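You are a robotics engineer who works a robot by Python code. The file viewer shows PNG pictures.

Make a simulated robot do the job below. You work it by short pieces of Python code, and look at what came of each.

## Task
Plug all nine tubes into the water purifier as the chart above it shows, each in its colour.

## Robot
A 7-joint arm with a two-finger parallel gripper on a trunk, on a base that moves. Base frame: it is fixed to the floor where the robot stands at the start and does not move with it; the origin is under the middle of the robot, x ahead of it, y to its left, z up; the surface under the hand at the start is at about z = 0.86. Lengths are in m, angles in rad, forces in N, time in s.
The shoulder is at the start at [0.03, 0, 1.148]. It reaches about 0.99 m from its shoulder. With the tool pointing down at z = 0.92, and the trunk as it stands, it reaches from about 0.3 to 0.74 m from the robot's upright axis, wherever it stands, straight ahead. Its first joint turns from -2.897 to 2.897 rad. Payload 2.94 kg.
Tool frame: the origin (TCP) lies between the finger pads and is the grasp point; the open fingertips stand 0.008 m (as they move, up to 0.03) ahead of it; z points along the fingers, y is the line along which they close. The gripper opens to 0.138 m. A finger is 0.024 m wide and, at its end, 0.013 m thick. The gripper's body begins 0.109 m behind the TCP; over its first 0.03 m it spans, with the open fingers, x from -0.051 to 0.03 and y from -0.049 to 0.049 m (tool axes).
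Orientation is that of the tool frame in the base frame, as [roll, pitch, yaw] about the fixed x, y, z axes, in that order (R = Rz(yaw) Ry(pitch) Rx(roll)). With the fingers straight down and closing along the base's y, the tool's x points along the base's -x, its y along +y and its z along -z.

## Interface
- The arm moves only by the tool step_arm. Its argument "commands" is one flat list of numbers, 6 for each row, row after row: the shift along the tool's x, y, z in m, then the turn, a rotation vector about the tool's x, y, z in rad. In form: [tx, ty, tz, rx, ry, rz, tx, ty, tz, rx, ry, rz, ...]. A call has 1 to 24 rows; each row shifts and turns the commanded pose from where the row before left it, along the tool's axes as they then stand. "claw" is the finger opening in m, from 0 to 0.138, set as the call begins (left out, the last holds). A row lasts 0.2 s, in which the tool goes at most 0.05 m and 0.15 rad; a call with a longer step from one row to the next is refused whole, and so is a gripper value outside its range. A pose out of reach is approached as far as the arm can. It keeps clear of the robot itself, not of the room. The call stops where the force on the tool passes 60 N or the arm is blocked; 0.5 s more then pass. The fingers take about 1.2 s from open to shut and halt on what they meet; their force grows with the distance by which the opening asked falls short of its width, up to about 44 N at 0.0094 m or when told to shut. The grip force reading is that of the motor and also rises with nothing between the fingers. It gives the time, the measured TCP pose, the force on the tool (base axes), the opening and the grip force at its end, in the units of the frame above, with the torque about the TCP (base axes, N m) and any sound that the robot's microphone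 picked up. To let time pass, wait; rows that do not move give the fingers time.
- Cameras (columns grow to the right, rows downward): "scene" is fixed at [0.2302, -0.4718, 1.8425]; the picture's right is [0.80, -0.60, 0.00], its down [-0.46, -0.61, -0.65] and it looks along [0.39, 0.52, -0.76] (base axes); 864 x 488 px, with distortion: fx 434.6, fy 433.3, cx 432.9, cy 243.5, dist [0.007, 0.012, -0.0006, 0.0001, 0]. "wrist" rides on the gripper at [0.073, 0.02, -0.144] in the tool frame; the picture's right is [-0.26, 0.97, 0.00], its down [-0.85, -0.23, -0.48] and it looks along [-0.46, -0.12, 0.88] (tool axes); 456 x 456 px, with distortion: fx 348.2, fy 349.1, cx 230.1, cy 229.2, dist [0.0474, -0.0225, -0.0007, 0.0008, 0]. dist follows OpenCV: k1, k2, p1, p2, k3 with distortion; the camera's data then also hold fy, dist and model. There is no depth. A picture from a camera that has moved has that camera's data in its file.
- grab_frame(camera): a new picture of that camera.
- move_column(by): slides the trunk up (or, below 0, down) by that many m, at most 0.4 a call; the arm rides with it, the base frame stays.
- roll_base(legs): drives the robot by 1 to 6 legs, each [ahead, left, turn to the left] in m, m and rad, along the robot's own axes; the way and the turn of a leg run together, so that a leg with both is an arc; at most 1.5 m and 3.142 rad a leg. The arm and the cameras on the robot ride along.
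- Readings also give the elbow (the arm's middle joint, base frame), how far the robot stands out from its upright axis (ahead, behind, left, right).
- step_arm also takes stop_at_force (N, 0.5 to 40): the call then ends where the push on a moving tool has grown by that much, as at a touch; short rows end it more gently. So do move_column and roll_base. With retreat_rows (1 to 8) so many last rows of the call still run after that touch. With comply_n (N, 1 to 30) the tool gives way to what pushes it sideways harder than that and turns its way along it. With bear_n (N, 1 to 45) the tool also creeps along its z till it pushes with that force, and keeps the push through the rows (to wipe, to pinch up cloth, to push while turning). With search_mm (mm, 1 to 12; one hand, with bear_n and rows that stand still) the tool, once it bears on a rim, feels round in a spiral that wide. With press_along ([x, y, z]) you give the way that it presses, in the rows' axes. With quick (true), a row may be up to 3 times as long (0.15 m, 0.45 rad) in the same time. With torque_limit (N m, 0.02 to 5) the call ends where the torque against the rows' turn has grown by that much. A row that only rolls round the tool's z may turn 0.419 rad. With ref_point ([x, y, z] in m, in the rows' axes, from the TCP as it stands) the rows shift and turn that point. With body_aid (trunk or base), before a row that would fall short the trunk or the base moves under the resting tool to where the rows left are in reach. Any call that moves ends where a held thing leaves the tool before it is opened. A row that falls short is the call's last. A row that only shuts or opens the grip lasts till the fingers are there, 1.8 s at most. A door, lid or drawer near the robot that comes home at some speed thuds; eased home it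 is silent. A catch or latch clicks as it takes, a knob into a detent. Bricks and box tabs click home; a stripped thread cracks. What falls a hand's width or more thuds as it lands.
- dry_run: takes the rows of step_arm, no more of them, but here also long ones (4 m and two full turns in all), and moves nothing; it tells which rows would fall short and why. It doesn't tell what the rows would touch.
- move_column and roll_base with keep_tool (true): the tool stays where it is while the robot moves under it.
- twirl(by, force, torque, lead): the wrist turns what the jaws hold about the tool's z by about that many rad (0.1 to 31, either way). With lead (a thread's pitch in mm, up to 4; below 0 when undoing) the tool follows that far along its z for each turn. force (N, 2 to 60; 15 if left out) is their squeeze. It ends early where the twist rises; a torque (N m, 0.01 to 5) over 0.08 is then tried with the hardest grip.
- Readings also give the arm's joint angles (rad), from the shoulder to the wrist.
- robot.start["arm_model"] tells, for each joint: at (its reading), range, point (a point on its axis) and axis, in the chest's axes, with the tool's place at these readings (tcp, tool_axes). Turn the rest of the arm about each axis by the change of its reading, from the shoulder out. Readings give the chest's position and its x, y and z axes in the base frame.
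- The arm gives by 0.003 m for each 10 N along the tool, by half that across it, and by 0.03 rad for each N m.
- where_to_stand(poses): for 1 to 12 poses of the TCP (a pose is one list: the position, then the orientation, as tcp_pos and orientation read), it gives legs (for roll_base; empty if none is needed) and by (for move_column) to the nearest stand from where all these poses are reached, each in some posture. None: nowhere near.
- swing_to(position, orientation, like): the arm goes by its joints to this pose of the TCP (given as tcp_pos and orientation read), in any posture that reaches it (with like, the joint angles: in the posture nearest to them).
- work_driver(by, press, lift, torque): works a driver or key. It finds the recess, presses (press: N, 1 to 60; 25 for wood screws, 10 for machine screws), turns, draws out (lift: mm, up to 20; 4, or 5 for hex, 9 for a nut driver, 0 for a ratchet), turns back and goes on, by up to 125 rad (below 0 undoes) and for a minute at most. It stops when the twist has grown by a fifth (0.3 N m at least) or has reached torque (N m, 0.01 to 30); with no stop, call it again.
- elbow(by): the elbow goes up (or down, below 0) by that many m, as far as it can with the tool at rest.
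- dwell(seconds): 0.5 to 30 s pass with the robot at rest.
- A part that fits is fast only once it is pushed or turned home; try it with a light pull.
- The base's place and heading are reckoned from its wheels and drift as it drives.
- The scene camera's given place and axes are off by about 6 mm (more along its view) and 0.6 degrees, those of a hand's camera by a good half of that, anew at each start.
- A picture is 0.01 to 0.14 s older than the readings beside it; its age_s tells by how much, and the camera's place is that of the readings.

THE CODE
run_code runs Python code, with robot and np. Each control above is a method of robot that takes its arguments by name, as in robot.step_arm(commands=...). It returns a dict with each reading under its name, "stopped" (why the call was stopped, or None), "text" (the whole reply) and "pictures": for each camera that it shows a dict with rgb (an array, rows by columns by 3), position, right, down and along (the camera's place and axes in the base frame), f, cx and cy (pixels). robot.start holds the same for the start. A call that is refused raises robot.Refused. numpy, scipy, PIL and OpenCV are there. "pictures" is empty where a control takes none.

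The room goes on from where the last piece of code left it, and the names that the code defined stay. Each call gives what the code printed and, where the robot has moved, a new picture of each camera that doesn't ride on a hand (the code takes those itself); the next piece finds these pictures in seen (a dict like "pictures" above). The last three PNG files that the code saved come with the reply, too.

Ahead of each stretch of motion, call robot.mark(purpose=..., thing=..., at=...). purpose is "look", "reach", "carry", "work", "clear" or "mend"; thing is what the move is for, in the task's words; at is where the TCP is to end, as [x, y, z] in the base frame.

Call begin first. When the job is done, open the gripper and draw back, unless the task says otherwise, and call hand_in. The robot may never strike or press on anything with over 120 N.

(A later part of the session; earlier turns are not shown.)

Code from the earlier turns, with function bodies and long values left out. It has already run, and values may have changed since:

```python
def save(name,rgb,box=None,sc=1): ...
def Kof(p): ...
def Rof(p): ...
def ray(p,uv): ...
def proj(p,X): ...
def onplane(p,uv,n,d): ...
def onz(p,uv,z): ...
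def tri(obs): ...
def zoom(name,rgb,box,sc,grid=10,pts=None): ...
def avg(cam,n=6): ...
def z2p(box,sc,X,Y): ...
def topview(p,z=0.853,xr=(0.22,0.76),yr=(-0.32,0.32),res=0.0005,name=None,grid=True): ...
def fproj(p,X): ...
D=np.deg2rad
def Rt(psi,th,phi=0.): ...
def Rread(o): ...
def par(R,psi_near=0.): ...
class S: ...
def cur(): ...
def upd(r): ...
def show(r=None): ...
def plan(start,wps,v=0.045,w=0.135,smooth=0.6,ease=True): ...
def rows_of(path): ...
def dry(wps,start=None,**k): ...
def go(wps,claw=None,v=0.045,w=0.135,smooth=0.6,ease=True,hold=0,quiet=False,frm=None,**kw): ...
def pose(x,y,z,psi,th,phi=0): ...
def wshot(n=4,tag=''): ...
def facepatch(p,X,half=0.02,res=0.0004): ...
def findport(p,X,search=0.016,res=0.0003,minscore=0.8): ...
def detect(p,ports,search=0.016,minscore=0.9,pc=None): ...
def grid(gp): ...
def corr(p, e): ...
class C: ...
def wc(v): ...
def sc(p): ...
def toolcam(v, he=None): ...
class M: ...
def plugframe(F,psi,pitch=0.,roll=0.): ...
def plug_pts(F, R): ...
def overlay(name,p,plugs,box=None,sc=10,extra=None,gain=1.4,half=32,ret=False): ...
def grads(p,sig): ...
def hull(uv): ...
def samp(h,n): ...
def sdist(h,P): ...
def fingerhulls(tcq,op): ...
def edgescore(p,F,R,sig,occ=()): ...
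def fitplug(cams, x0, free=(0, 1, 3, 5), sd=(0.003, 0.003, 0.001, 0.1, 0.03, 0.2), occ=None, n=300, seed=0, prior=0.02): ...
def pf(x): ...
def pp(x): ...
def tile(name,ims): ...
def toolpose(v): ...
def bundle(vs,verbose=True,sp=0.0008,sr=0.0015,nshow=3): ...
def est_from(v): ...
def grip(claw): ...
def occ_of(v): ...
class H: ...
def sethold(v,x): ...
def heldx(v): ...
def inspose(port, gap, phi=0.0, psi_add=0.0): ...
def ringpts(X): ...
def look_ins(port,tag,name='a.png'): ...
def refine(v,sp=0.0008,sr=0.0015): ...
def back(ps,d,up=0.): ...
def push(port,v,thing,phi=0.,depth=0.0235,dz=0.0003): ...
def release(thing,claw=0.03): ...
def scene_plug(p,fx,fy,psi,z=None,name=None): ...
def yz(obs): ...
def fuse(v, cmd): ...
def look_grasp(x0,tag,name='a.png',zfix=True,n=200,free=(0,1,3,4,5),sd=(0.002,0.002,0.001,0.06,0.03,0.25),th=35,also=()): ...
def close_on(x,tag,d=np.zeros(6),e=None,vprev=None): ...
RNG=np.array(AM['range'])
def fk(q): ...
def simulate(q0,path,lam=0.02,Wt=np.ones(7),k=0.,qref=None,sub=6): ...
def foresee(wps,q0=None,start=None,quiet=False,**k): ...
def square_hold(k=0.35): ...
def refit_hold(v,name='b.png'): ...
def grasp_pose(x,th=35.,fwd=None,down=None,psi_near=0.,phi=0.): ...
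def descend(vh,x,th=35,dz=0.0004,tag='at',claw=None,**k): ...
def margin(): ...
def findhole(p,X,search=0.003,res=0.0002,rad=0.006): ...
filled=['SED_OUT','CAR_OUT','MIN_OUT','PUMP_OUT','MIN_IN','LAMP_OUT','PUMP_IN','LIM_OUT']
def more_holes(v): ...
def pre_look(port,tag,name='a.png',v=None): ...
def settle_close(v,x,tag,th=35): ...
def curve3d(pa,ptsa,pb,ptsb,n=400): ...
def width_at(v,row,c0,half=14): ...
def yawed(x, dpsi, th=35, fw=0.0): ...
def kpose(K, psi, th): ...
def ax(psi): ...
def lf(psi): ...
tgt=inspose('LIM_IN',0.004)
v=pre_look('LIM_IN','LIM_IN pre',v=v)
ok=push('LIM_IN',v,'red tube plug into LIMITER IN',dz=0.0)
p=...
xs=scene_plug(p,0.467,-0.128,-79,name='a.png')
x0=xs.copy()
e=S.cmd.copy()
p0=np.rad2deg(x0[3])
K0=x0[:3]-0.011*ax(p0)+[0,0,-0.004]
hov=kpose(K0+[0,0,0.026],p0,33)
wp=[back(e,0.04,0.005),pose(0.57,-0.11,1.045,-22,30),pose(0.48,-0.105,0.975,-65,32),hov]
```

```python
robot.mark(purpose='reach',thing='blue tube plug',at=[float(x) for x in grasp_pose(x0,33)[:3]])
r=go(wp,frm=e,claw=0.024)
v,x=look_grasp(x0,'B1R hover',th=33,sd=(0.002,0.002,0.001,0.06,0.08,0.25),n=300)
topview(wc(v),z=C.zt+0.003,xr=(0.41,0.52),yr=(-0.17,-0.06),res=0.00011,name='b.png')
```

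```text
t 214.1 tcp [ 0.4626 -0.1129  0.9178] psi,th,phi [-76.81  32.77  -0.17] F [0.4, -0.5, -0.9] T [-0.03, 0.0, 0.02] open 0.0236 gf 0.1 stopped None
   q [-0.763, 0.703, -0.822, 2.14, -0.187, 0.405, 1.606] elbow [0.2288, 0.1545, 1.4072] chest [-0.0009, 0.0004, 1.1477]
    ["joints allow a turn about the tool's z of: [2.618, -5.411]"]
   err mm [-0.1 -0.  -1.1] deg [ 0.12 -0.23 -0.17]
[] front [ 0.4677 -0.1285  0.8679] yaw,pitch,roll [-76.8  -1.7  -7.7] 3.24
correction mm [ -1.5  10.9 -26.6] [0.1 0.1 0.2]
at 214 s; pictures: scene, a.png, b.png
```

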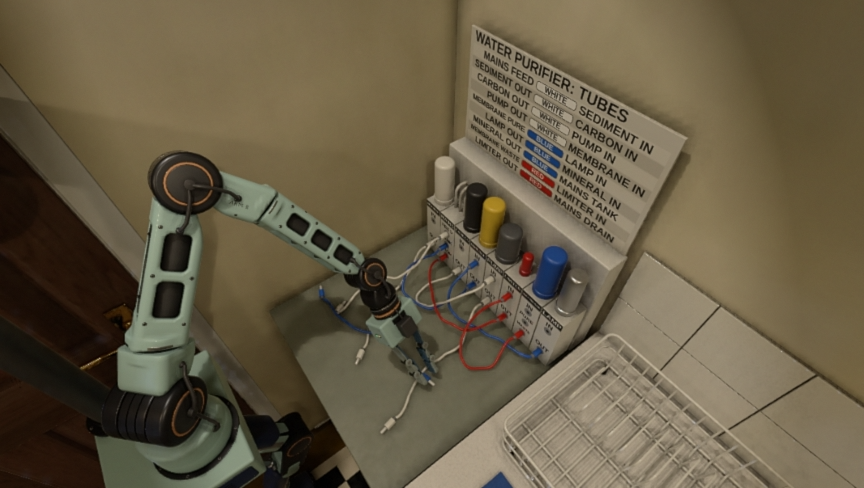

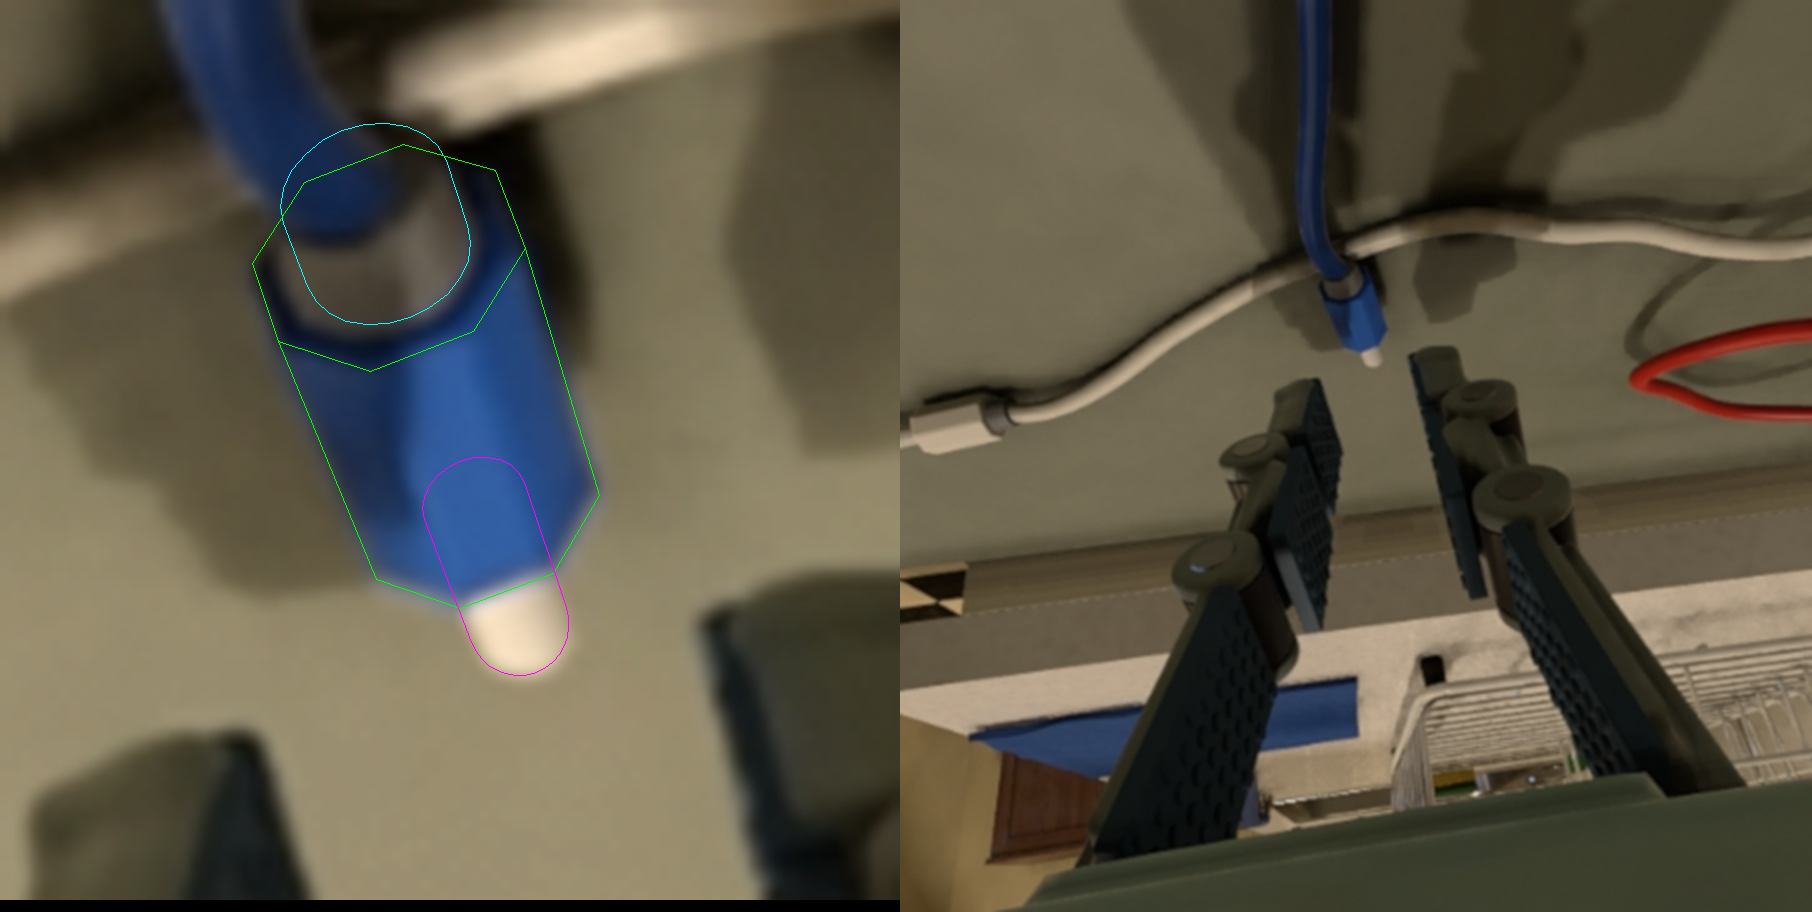

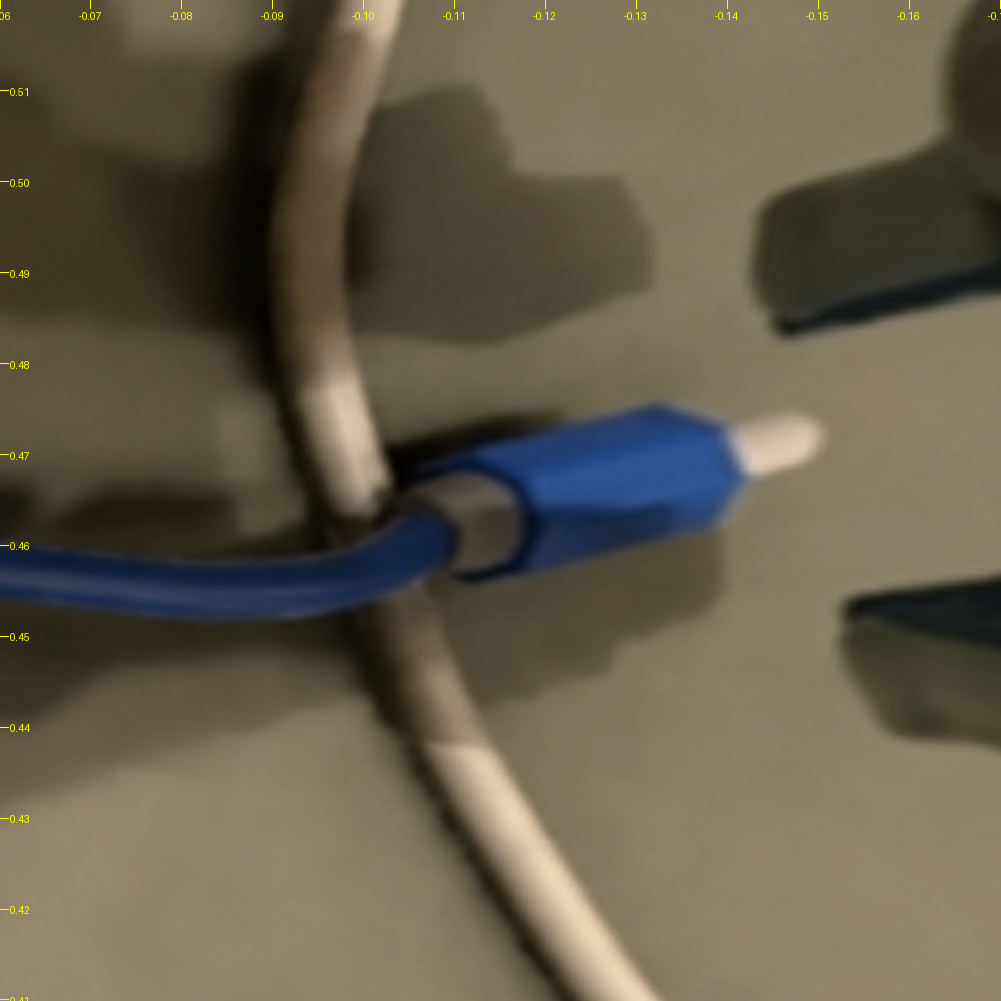

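```python
e=est_from(v); g=grasp_pose(x,33,psi_near=e[3]); g[2]+=0.0008; a=np.r_[ax(np.rad2deg(x[3])),0,0,0]
r=go([g+0.006*a+[0,0,0.008,0,0,0],g+0.0055*a+[0,0,0.0005,0,0,0],g+0.0005*a],frm=e,v=0.014,smooth=0.2)
v,x=look_grasp(x,'B1R at',th=33,zfix=False,sd=(0.002,0.002,0.001,0.06,0.06,0.25),n=300)
```

```text
t 215.3 tcp [ 0.4616 -0.1035  0.8953] psi,th,phi [-76.96  33.23   0.03] F [1.0, 0.1, 0.8] T [-0.01, 0.02, 0.01] open 0.0236 gf 0.0 stopped None
   q [-0.777, 0.771, -0.799, 2.142, -0.157, 0.36, 1.644] elbow [0.2387, 0.171, 1.3872] chest [-0.0011, 0.0005, 1.1477]
    ["joints allow a turn about the tool's z of: [2.443, -5.411]"]
   err mm [-0.1 -0.8  3. ] deg [-0.18  0.23  0.03]
[] front [ 0.4684 -0.1301  0.8679] yaw,pitch,roll [-76.6  -2.6  -9.8] 3.2
correction mm [ 0.1 -0.1 -2.6] [ 0.3 -0.2 -0. ]
at 215 s; pictures: scene, a.png
```

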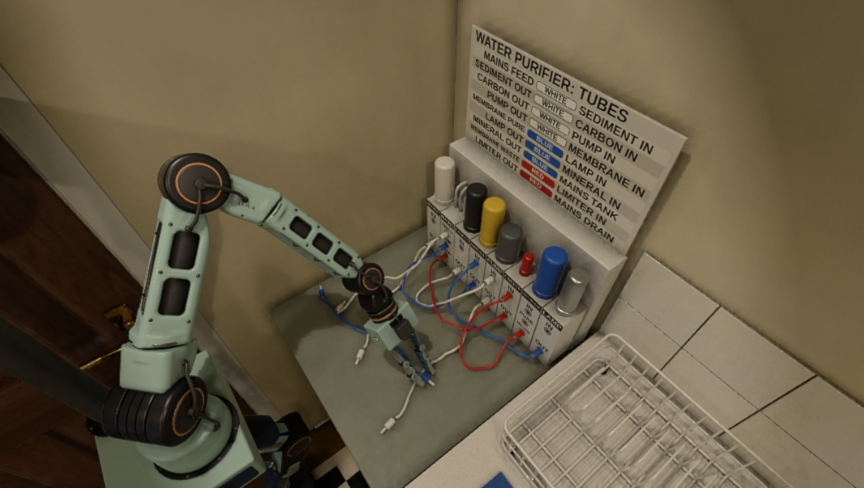

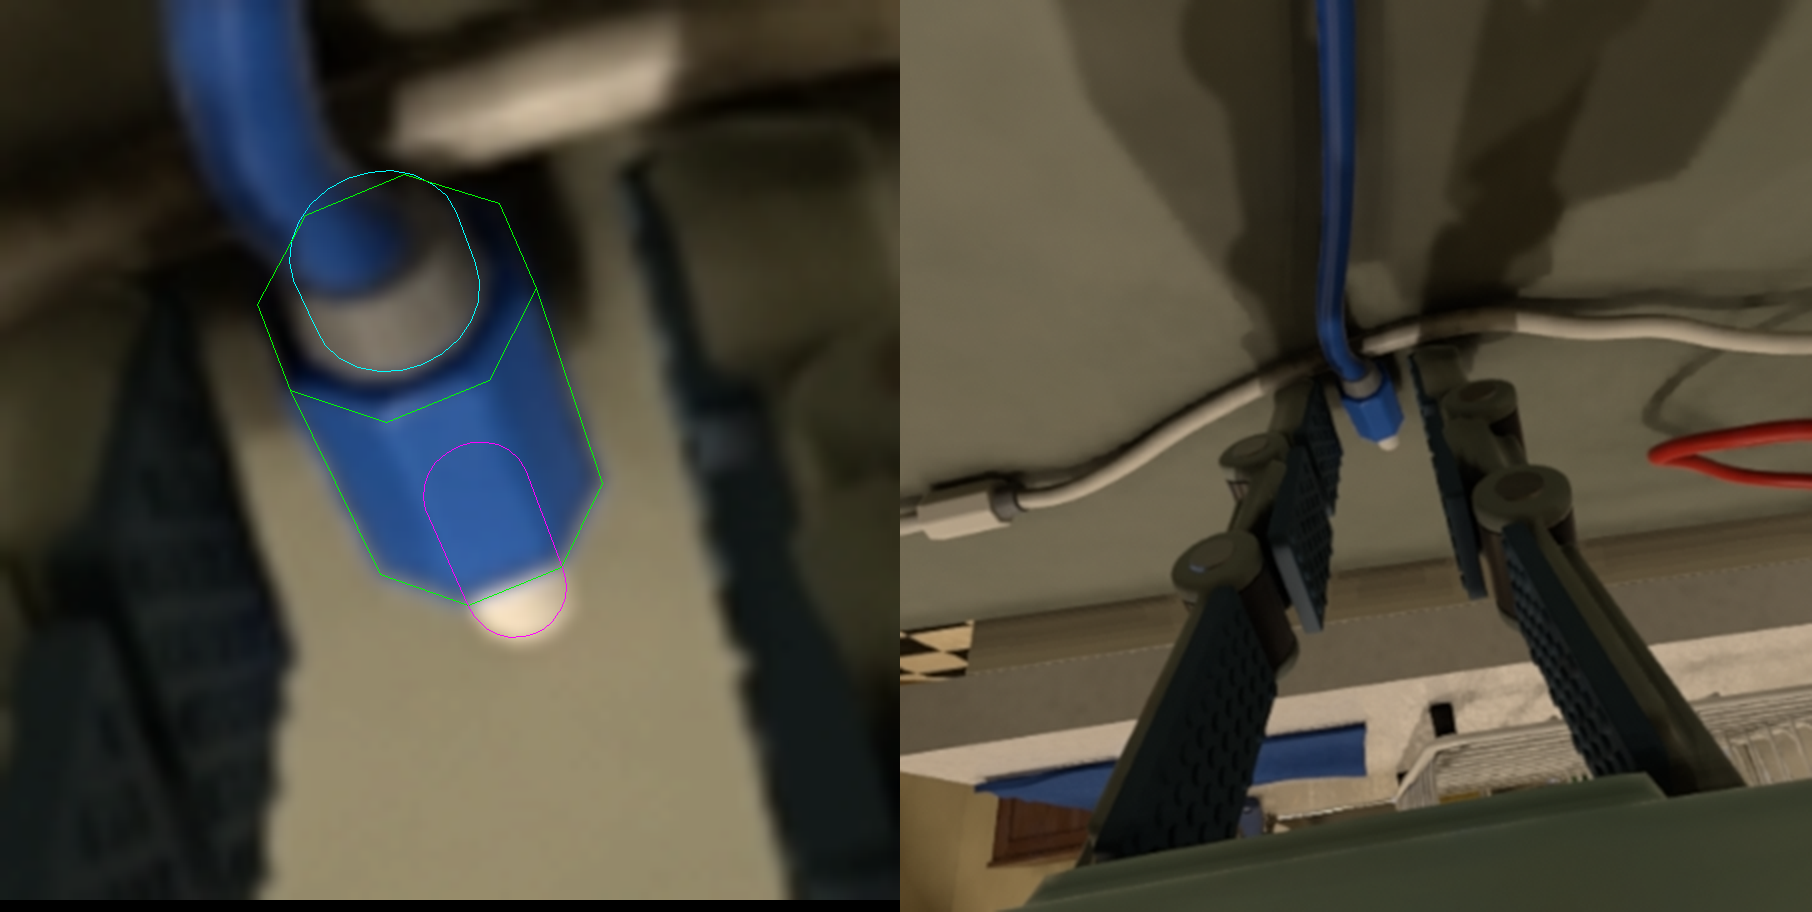

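```python
v,x=settle_close(v,x,'B1R held',th=33)
e=est_from(v); tgt=inspose('LAMP_IN',0.004); print(np.round(tgt,4))
wp=[e+[0,0,0.028,0,0,0],pose(0.455,-0.18,0.98,-74,32),pose(0.47,-0.255,1.04,-58,32),pose(0.56,-0.255,1.045,-25,33),tgt+[-0.03,0,0.008,0,0,0],tgt-[0.01,0,0,0,0,0],tgt]
foresee(wp,start=e,v=0.036); r=dry(wp,start=e)
```

```text
along 0.1 mm, adjust True
t 216.5 tcp [ 0.4623 -0.1039  0.8912] psi,th,phi [-76.87  33.29  -0.17] F [0.2, -0.7, 1.2] T [-0.05, -0.01, -0.01] open 0.0148 gf 44.4 stopped None
   q [-0.773, 0.778, -0.794, 2.14, -0.155, 0.358, 1.644] elbow [0.2403, 0.1728, 1.387] chest [-0.0011, 0.0004, 1.1476]
    ['mean force: [-0.45, -0.31, 2.67]', "joints allow a turn about the tool's z of: [2.443, -5.585]"]
front [ 0.4681 -0.1285  0.8679] yaw,pitch,roll [-77.3  -3.4  -4.4] 2.79
in hand: front [-0.0085  0.0003  0.0335] axis [-0.802 -0.008  0.597] tilt 36.7 side -0.5
body front ahead of pad corner: 1.2 mm
[ 0.6674 -0.2348  1.0115  0.0028  0.6401  0.    ]
17 rows; elbow y -0.16..0.17 zmin 1.39; wrist y -0.24..0.04 xmax 0.50; cam xmax 0.51 y -0.22..0.05 zmin 0.970; err 0.0016; max dq 0.24 
    margins [2.03 1.28 1.67 0.4  2.5  1.59 1.36] end q [ 0.77  0.66  0.43  1.63  0.1   0.33 -0.58] elbow [ 0.21 -0.16  1.41]
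15 rows; every row is in reach
at 217 s; pictures: scene, b.png
```

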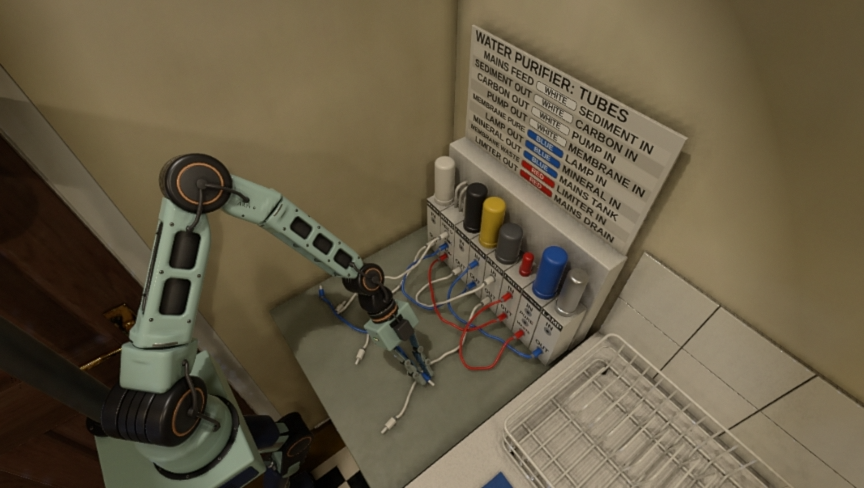

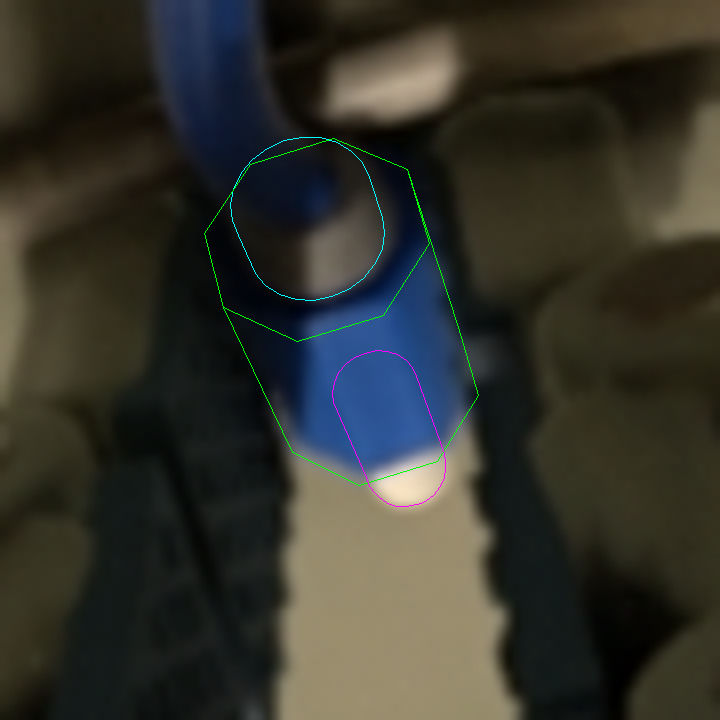

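```python
robot.mark(purpose='carry',thing='blue tube plug to LAMP IN',at=[float(x) for x in tgt[:3]])
r=go(wp,frm=e,v=0.036)
v=pre_look('LAMP_IN','LAMP_IN pre')
refit_hold(v); margin()
v=pre_look('LAMP_IN','LAMP_IN pre',v=v)
p=avg('scene',3); topview(sc(p),z=C.zp,xr=(0.24,0.74),yr=(-0.32,0.32),res=0.0005,name='c.png')
```

```text
t 220.3 tcp [ 0.6672 -0.2334  1.0101] psi,th,phi [ 0.09 36.73  0.16] F [-0.1, -0.1, -0.3] T [0.01, -0.01, 0.0] open 0.0148 gf 43.5 stopped None
   q [0.784, 0.658, 0.452, 1.639, 0.073, 0.319, -0.56] elbow [0.2135, -0.165, 1.4138] chest [-0.0009, 0.0004, 1.148]
    ["joints allow a turn about the tool's z of: [4.363, -3.316]"]
   err mm [-0.2  1.4 -1.4] deg [-0.07  0.05  0.16]
['MEM_IN', 'PURE'] front [ 0.6931 -0.2338  0.9893] yaw,pitch,roll [-0.1  0.1 -4.1] tip-port mm [-5.1  0.7 -0.4]
refit front [ 0.6931 -0.2338  0.9891] yaw,pitch,roll [-0.9  1.7 -5.9] 3.67 was front [ 0.6931 -0.2338  0.9893] yaw,pitch,roll [-0.1  0.1 -4.1]
in hand: front [-0.0084  0.0002  0.0337] axis [-0.818 -0.017  0.575] tilt 35.1 side -1.0
body front ahead of pad corner: 1.0 mm
['MEM_IN', 'PURE'] front [ 0.6931 -0.234   0.9891] yaw,pitch,roll [-0.4  1.7 -5.9] tip-port mm [-5.1  0.4 -0.2]
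at 221 s; pictures: scene, b.png, a.png, c.png
```

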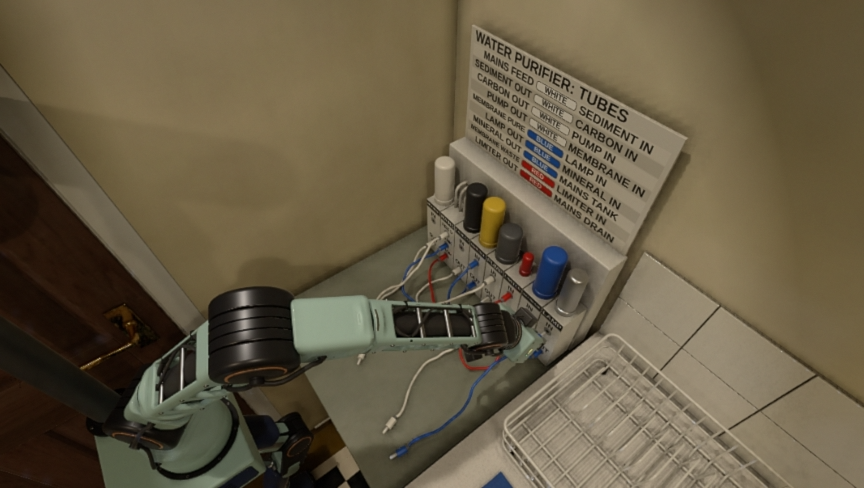

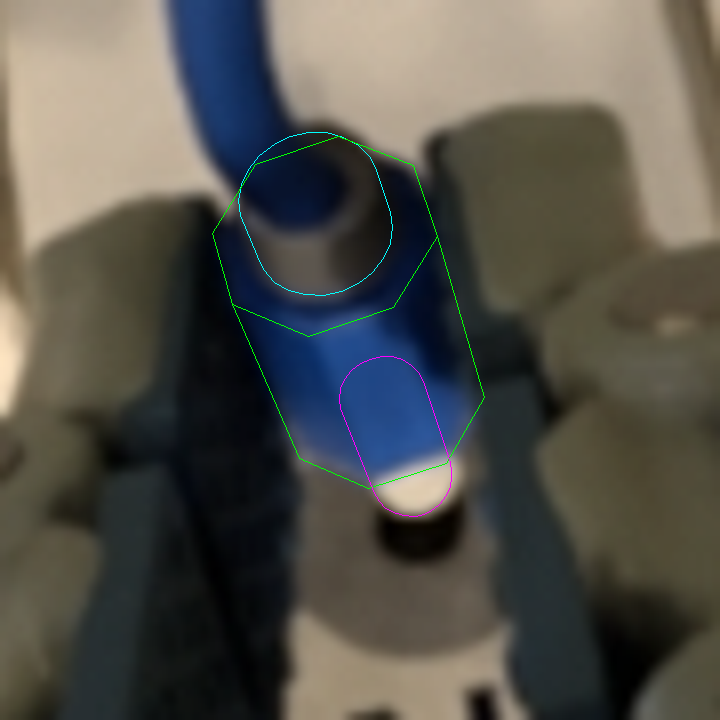

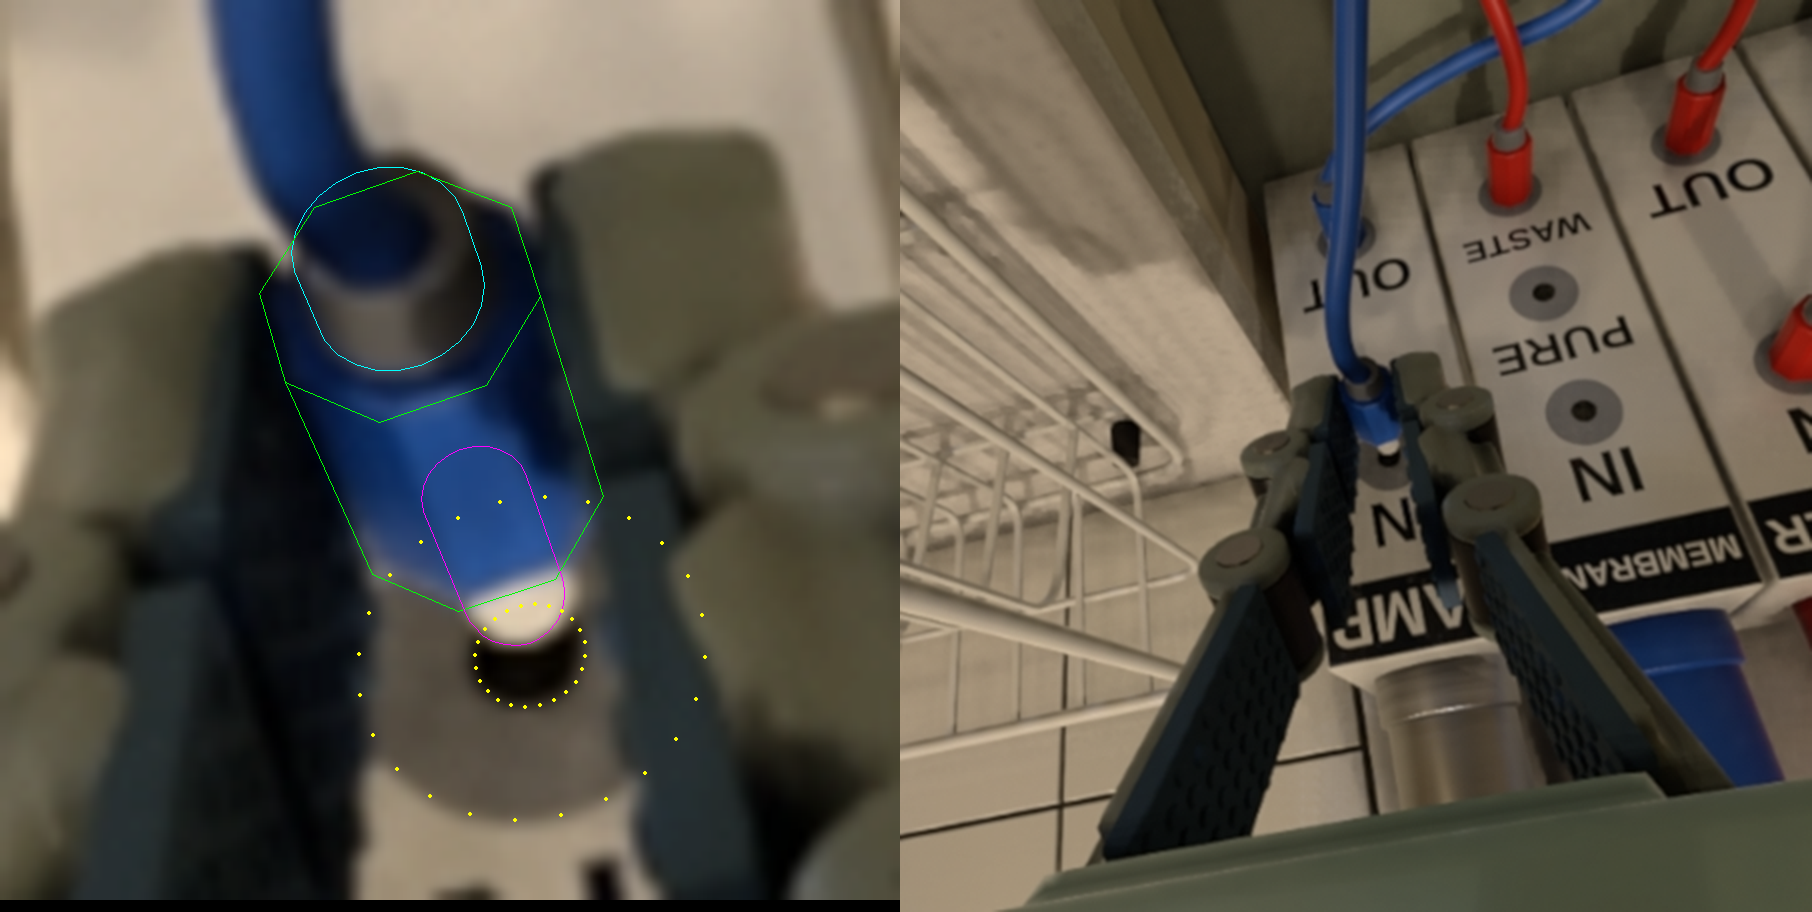

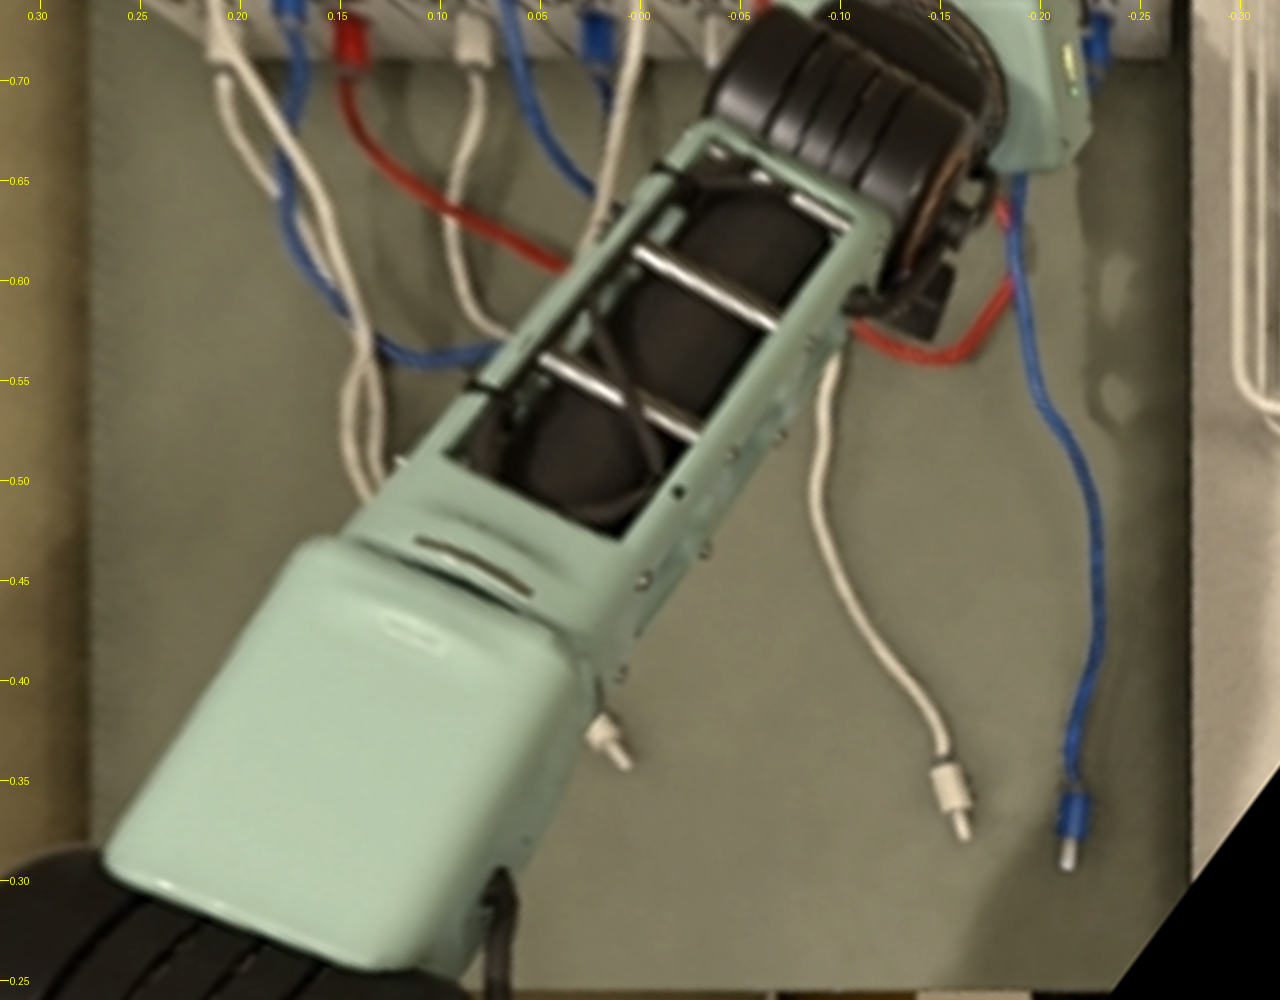

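```python
ok=push('LAMP_IN',v,'blue tube plug into LAMP IN',dz=0.0)
if ok:
    release('blue tube plug'); filled.append('LAMP_IN')
p=avg('scene',4); topview(sc(p),z=C.zp,xr=(0.24,0.74),yr=(-0.32,0.32),res=0.0005,name='c.png')
vv=wshot(tag='LAMP_IN done'); save('b.png',vv['rgb'],sc=2)
```

```text
t 223.2 tcp [ 0.688  -0.2351  1.0139] psi,th,phi [ 0.7  33.92  0.22] F [-18.8, 1.0, 2.5] T [0.03, 0.28, -0.04] open 0.0148 gf 43.8 stopped None
   q [0.691, 0.709, 0.379, 1.494, 0.038, 0.44, -0.504] elbow [0.2361, -0.1555, 1.4006] chest [-0.0037, 0.0001, 1.1477]
    ["joints allow a turn about the tool's z of: [4.189, -3.316]", 'heard: snap']
   err mm [-7.5 -0.3  1.4] deg [ 0.22 -1.17  0.22]
snap True tip-port mm [15.5 -0.1  0.6]
t 223.9 tcp [ 0.6872 -0.2344  1.0134] psi,th,phi [ 0.55 35.18 -0.17] F [6.4, -2.2, -1.8] T [-0.07, -0.12, -0.11] open 0.0148 gf 44.5 stopped None
   q [0.712, 0.693, 0.398, 1.534, 0.047, 0.394, -0.522] elbow [0.2329, -0.1563, 1.4051] chest [0.0017, 0.0009, 1.1468]
    ["joints allow a turn about the tool's z of: [4.189, -3.316]"]
   err mm [3.6 0.4 0.9] deg [ 0.06  0.09 -0.17]
after pull: tip-port mm [15.2  0.3  1. ]
released 0.0293 [-2.2, 1.6, 0.3]
at 225 s; pictures: scene, c.png, b.png
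```

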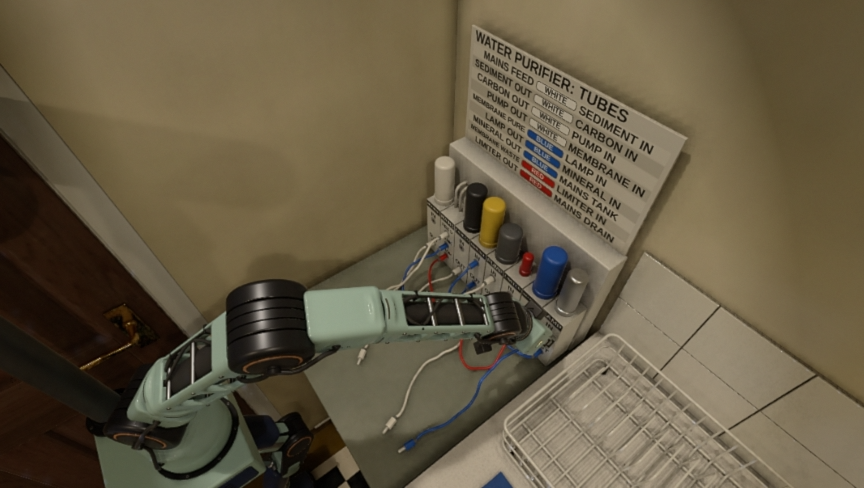

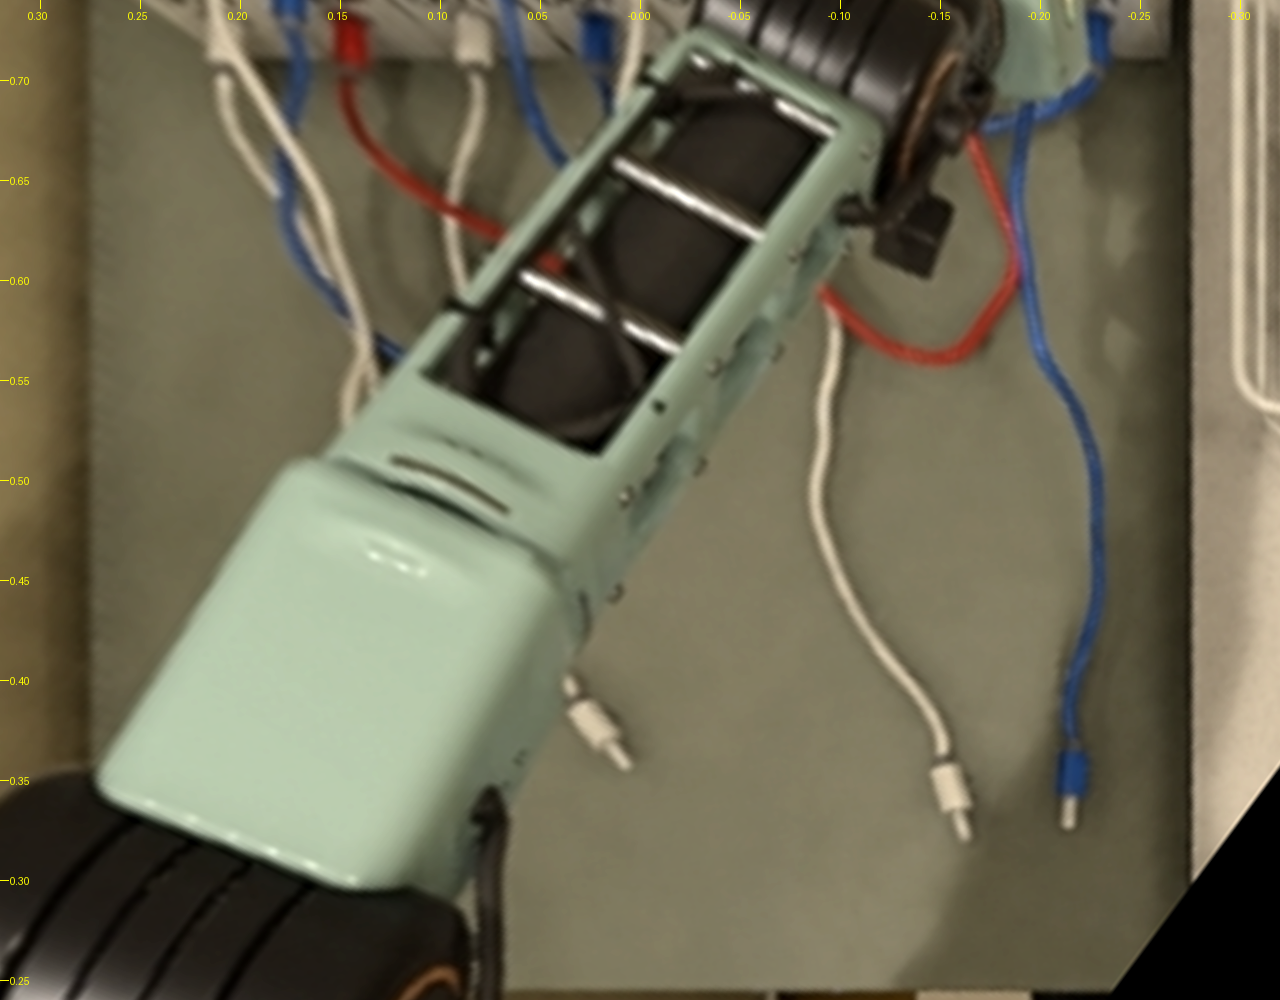

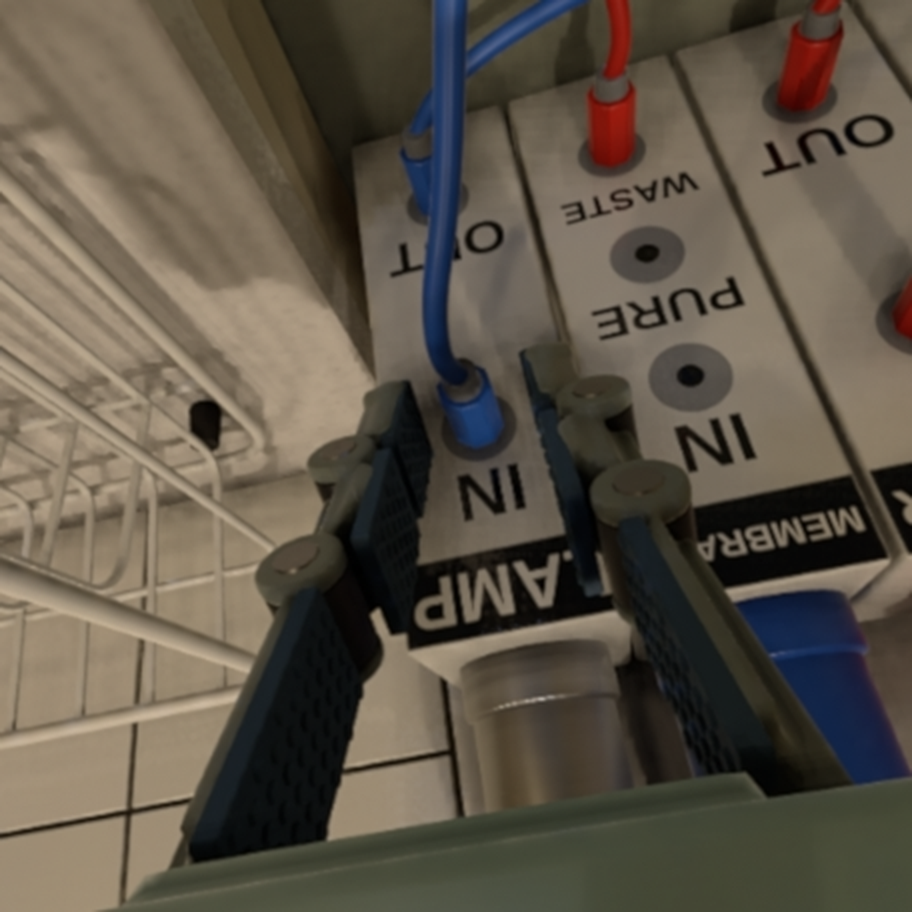

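```python
xs=scene_plug(p,0.342,-0.215,175,name='a.png'); x0=xs.copy(); x0[0]-=0.0015
e=S.cmd.copy(); print(np.round(e,4),np.round(cur(),4))
for th in (33,30):
    g=grasp_pose(x0,th,psi_near=D(170)); hov=back(g,0.012,0.02)
    wp=[back(e,0.04,0.005),pose(0.57,-0.21,1.05,25,27),pose(0.47,-0.19,1.02,90,22),pose(0.39,-0.21,0.96,150,28),hov]
    foresee(wp+[g],start=e,w=0.145)
r=dry(wp+[g],start=e); print(hov)
print(RNG)
```

```text
scene fit front [ 0.3421 -0.215   0.8679] yaw,pitch,roll [175.7   0.    0. ] 3.61
[ 0.6836 -0.2348  1.0125  0.0084  0.6125  0.    ] [ 0.6871 -0.2347  1.0117  0.0075  0.614  -0.0029]
25 rows; elbow y -0.26..-0.15 zmin 1.31; wrist y -0.30..-0.23 xmax 0.53; cam xmax 0.53 y -0.33..-0.22 zmin 0.971; err 0.0024; max dq 0.15 
    margins [1.68 1.01 1.64 0.88 2.05 0.45 0.09] end q [ 1.03  1.05  0.88  1.63 -0.81  1.51 -2.91] elbow [ 0.22 -0.26  1.31]
24 rows; elbow y -0.26..-0.15 zmin 1.32; wrist y -0.30..-0.23 xmax 0.53; cam xmax 0.53 y -0.33..-0.22 zmin 0.979; err 0.0024; max dq 0.15 
    margins [1.68 1.04 1.63 0.88 2.05 0.5  0.09] end q [ 1.06  1.02  0.89  1.68 -0.82  1.45 -2.9 ] elbow [ 0.21 -0.26  1.32]
26 rows; every row is in reach
[ 0.3727215  -0.21741472  0.92207937  3.06639189  0.52359878  0.        ]
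[[-2.86234  2.86234]
 [-1.46608  2.05949]
 [-2.56563  2.56563]
 [ 0.03491  2.56563]
 [-2.86234  2.86234]
 [-2.00713  2.00713]
 [-3.00197  3.00197]]
at 225 s; pictures: scene, a.png
```

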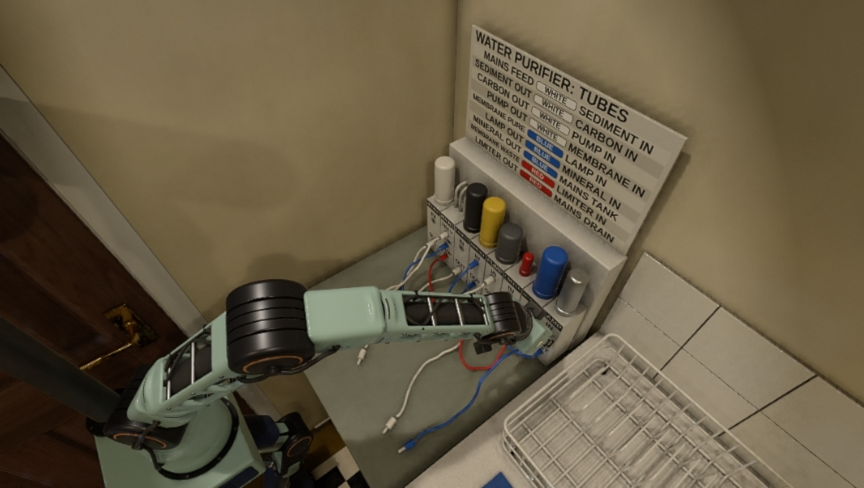

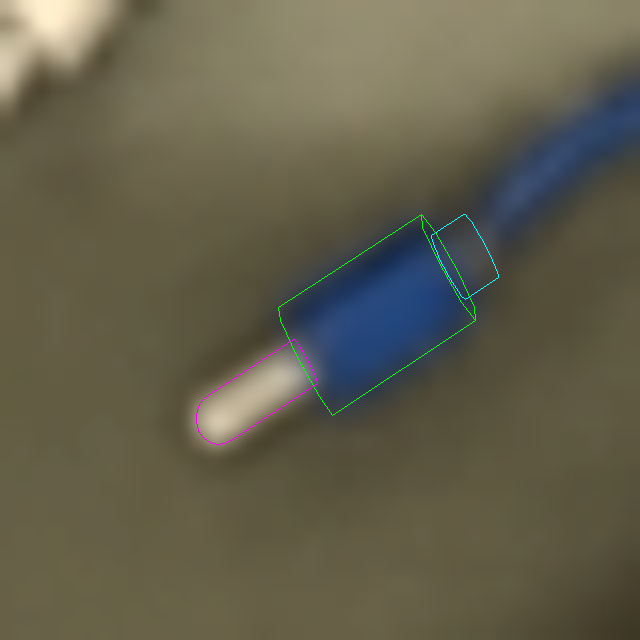

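```python
g=grasp_pose(x0,33,psi_near=D(170)); g[2]+=0.0012; hov=back(g,0.008,0.02)
wp=[back(e,0.04,0.005),pose(0.57,-0.205,1.055,25,27),pose(0.47,-0.185,1.03,90,22),pose(0.39,-0.205,0.975,152,28),hov,back(g,0.001,0.006),g]
foresee(wp,start=e,w=0.145)
robot.mark(purpose='reach',thing='blue tube, free plug',at=[float(x) for x in g[:3]])
r=go(wp,frm=e,claw=0.028,w=0.145)
v,x=look_grasp(x0,'B1L at',th=33)
```

```text
25 rows; elbow y -0.26..-0.15 zmin 1.31; wrist y -0.30..-0.23 xmax 0.53; cam xmax 0.53 y -0.33..-0.22 zmin 0.972; err 0.0024; max dq 0.15 
    margins [1.68 1.01 1.62 0.88 2.05 0.46 0.09] end q [ 1.03  1.05  0.88  1.63 -0.81  1.51 -2.91] elbow [ 0.22 -0.26  1.31]
t 231.1 tcp [ 0.3688 -0.2177  0.8932] psi,th,phi [175.84  33.     0.03] F [-0.4, -1.0, 0.6] T [-0.04, 0.0, -0.02] open 0.0274 gf 0.1 stopped None
   q [1.023, 1.049, 0.876, 1.627, -0.808, 1.508, -2.915] elbow [0.2233, -0.2627, 1.3085] chest [0.0002, -0.0004, 1.1471]
    ["joints allow a turn about the tool's z of: [6.283, -0.349]"]
   err mm [ 1.2 -0.7  0.5] deg [0.14 0.   0.03]
[] front [ 0.3407 -0.2163  0.8679] yaw,pitch,roll [175.5  -0.5  -6.4] 3.51
correction mm [-0.5 -0.2 -1.3] [-0.3  0.  -0. ]
at 231 s; pictures: scene, a.png
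```

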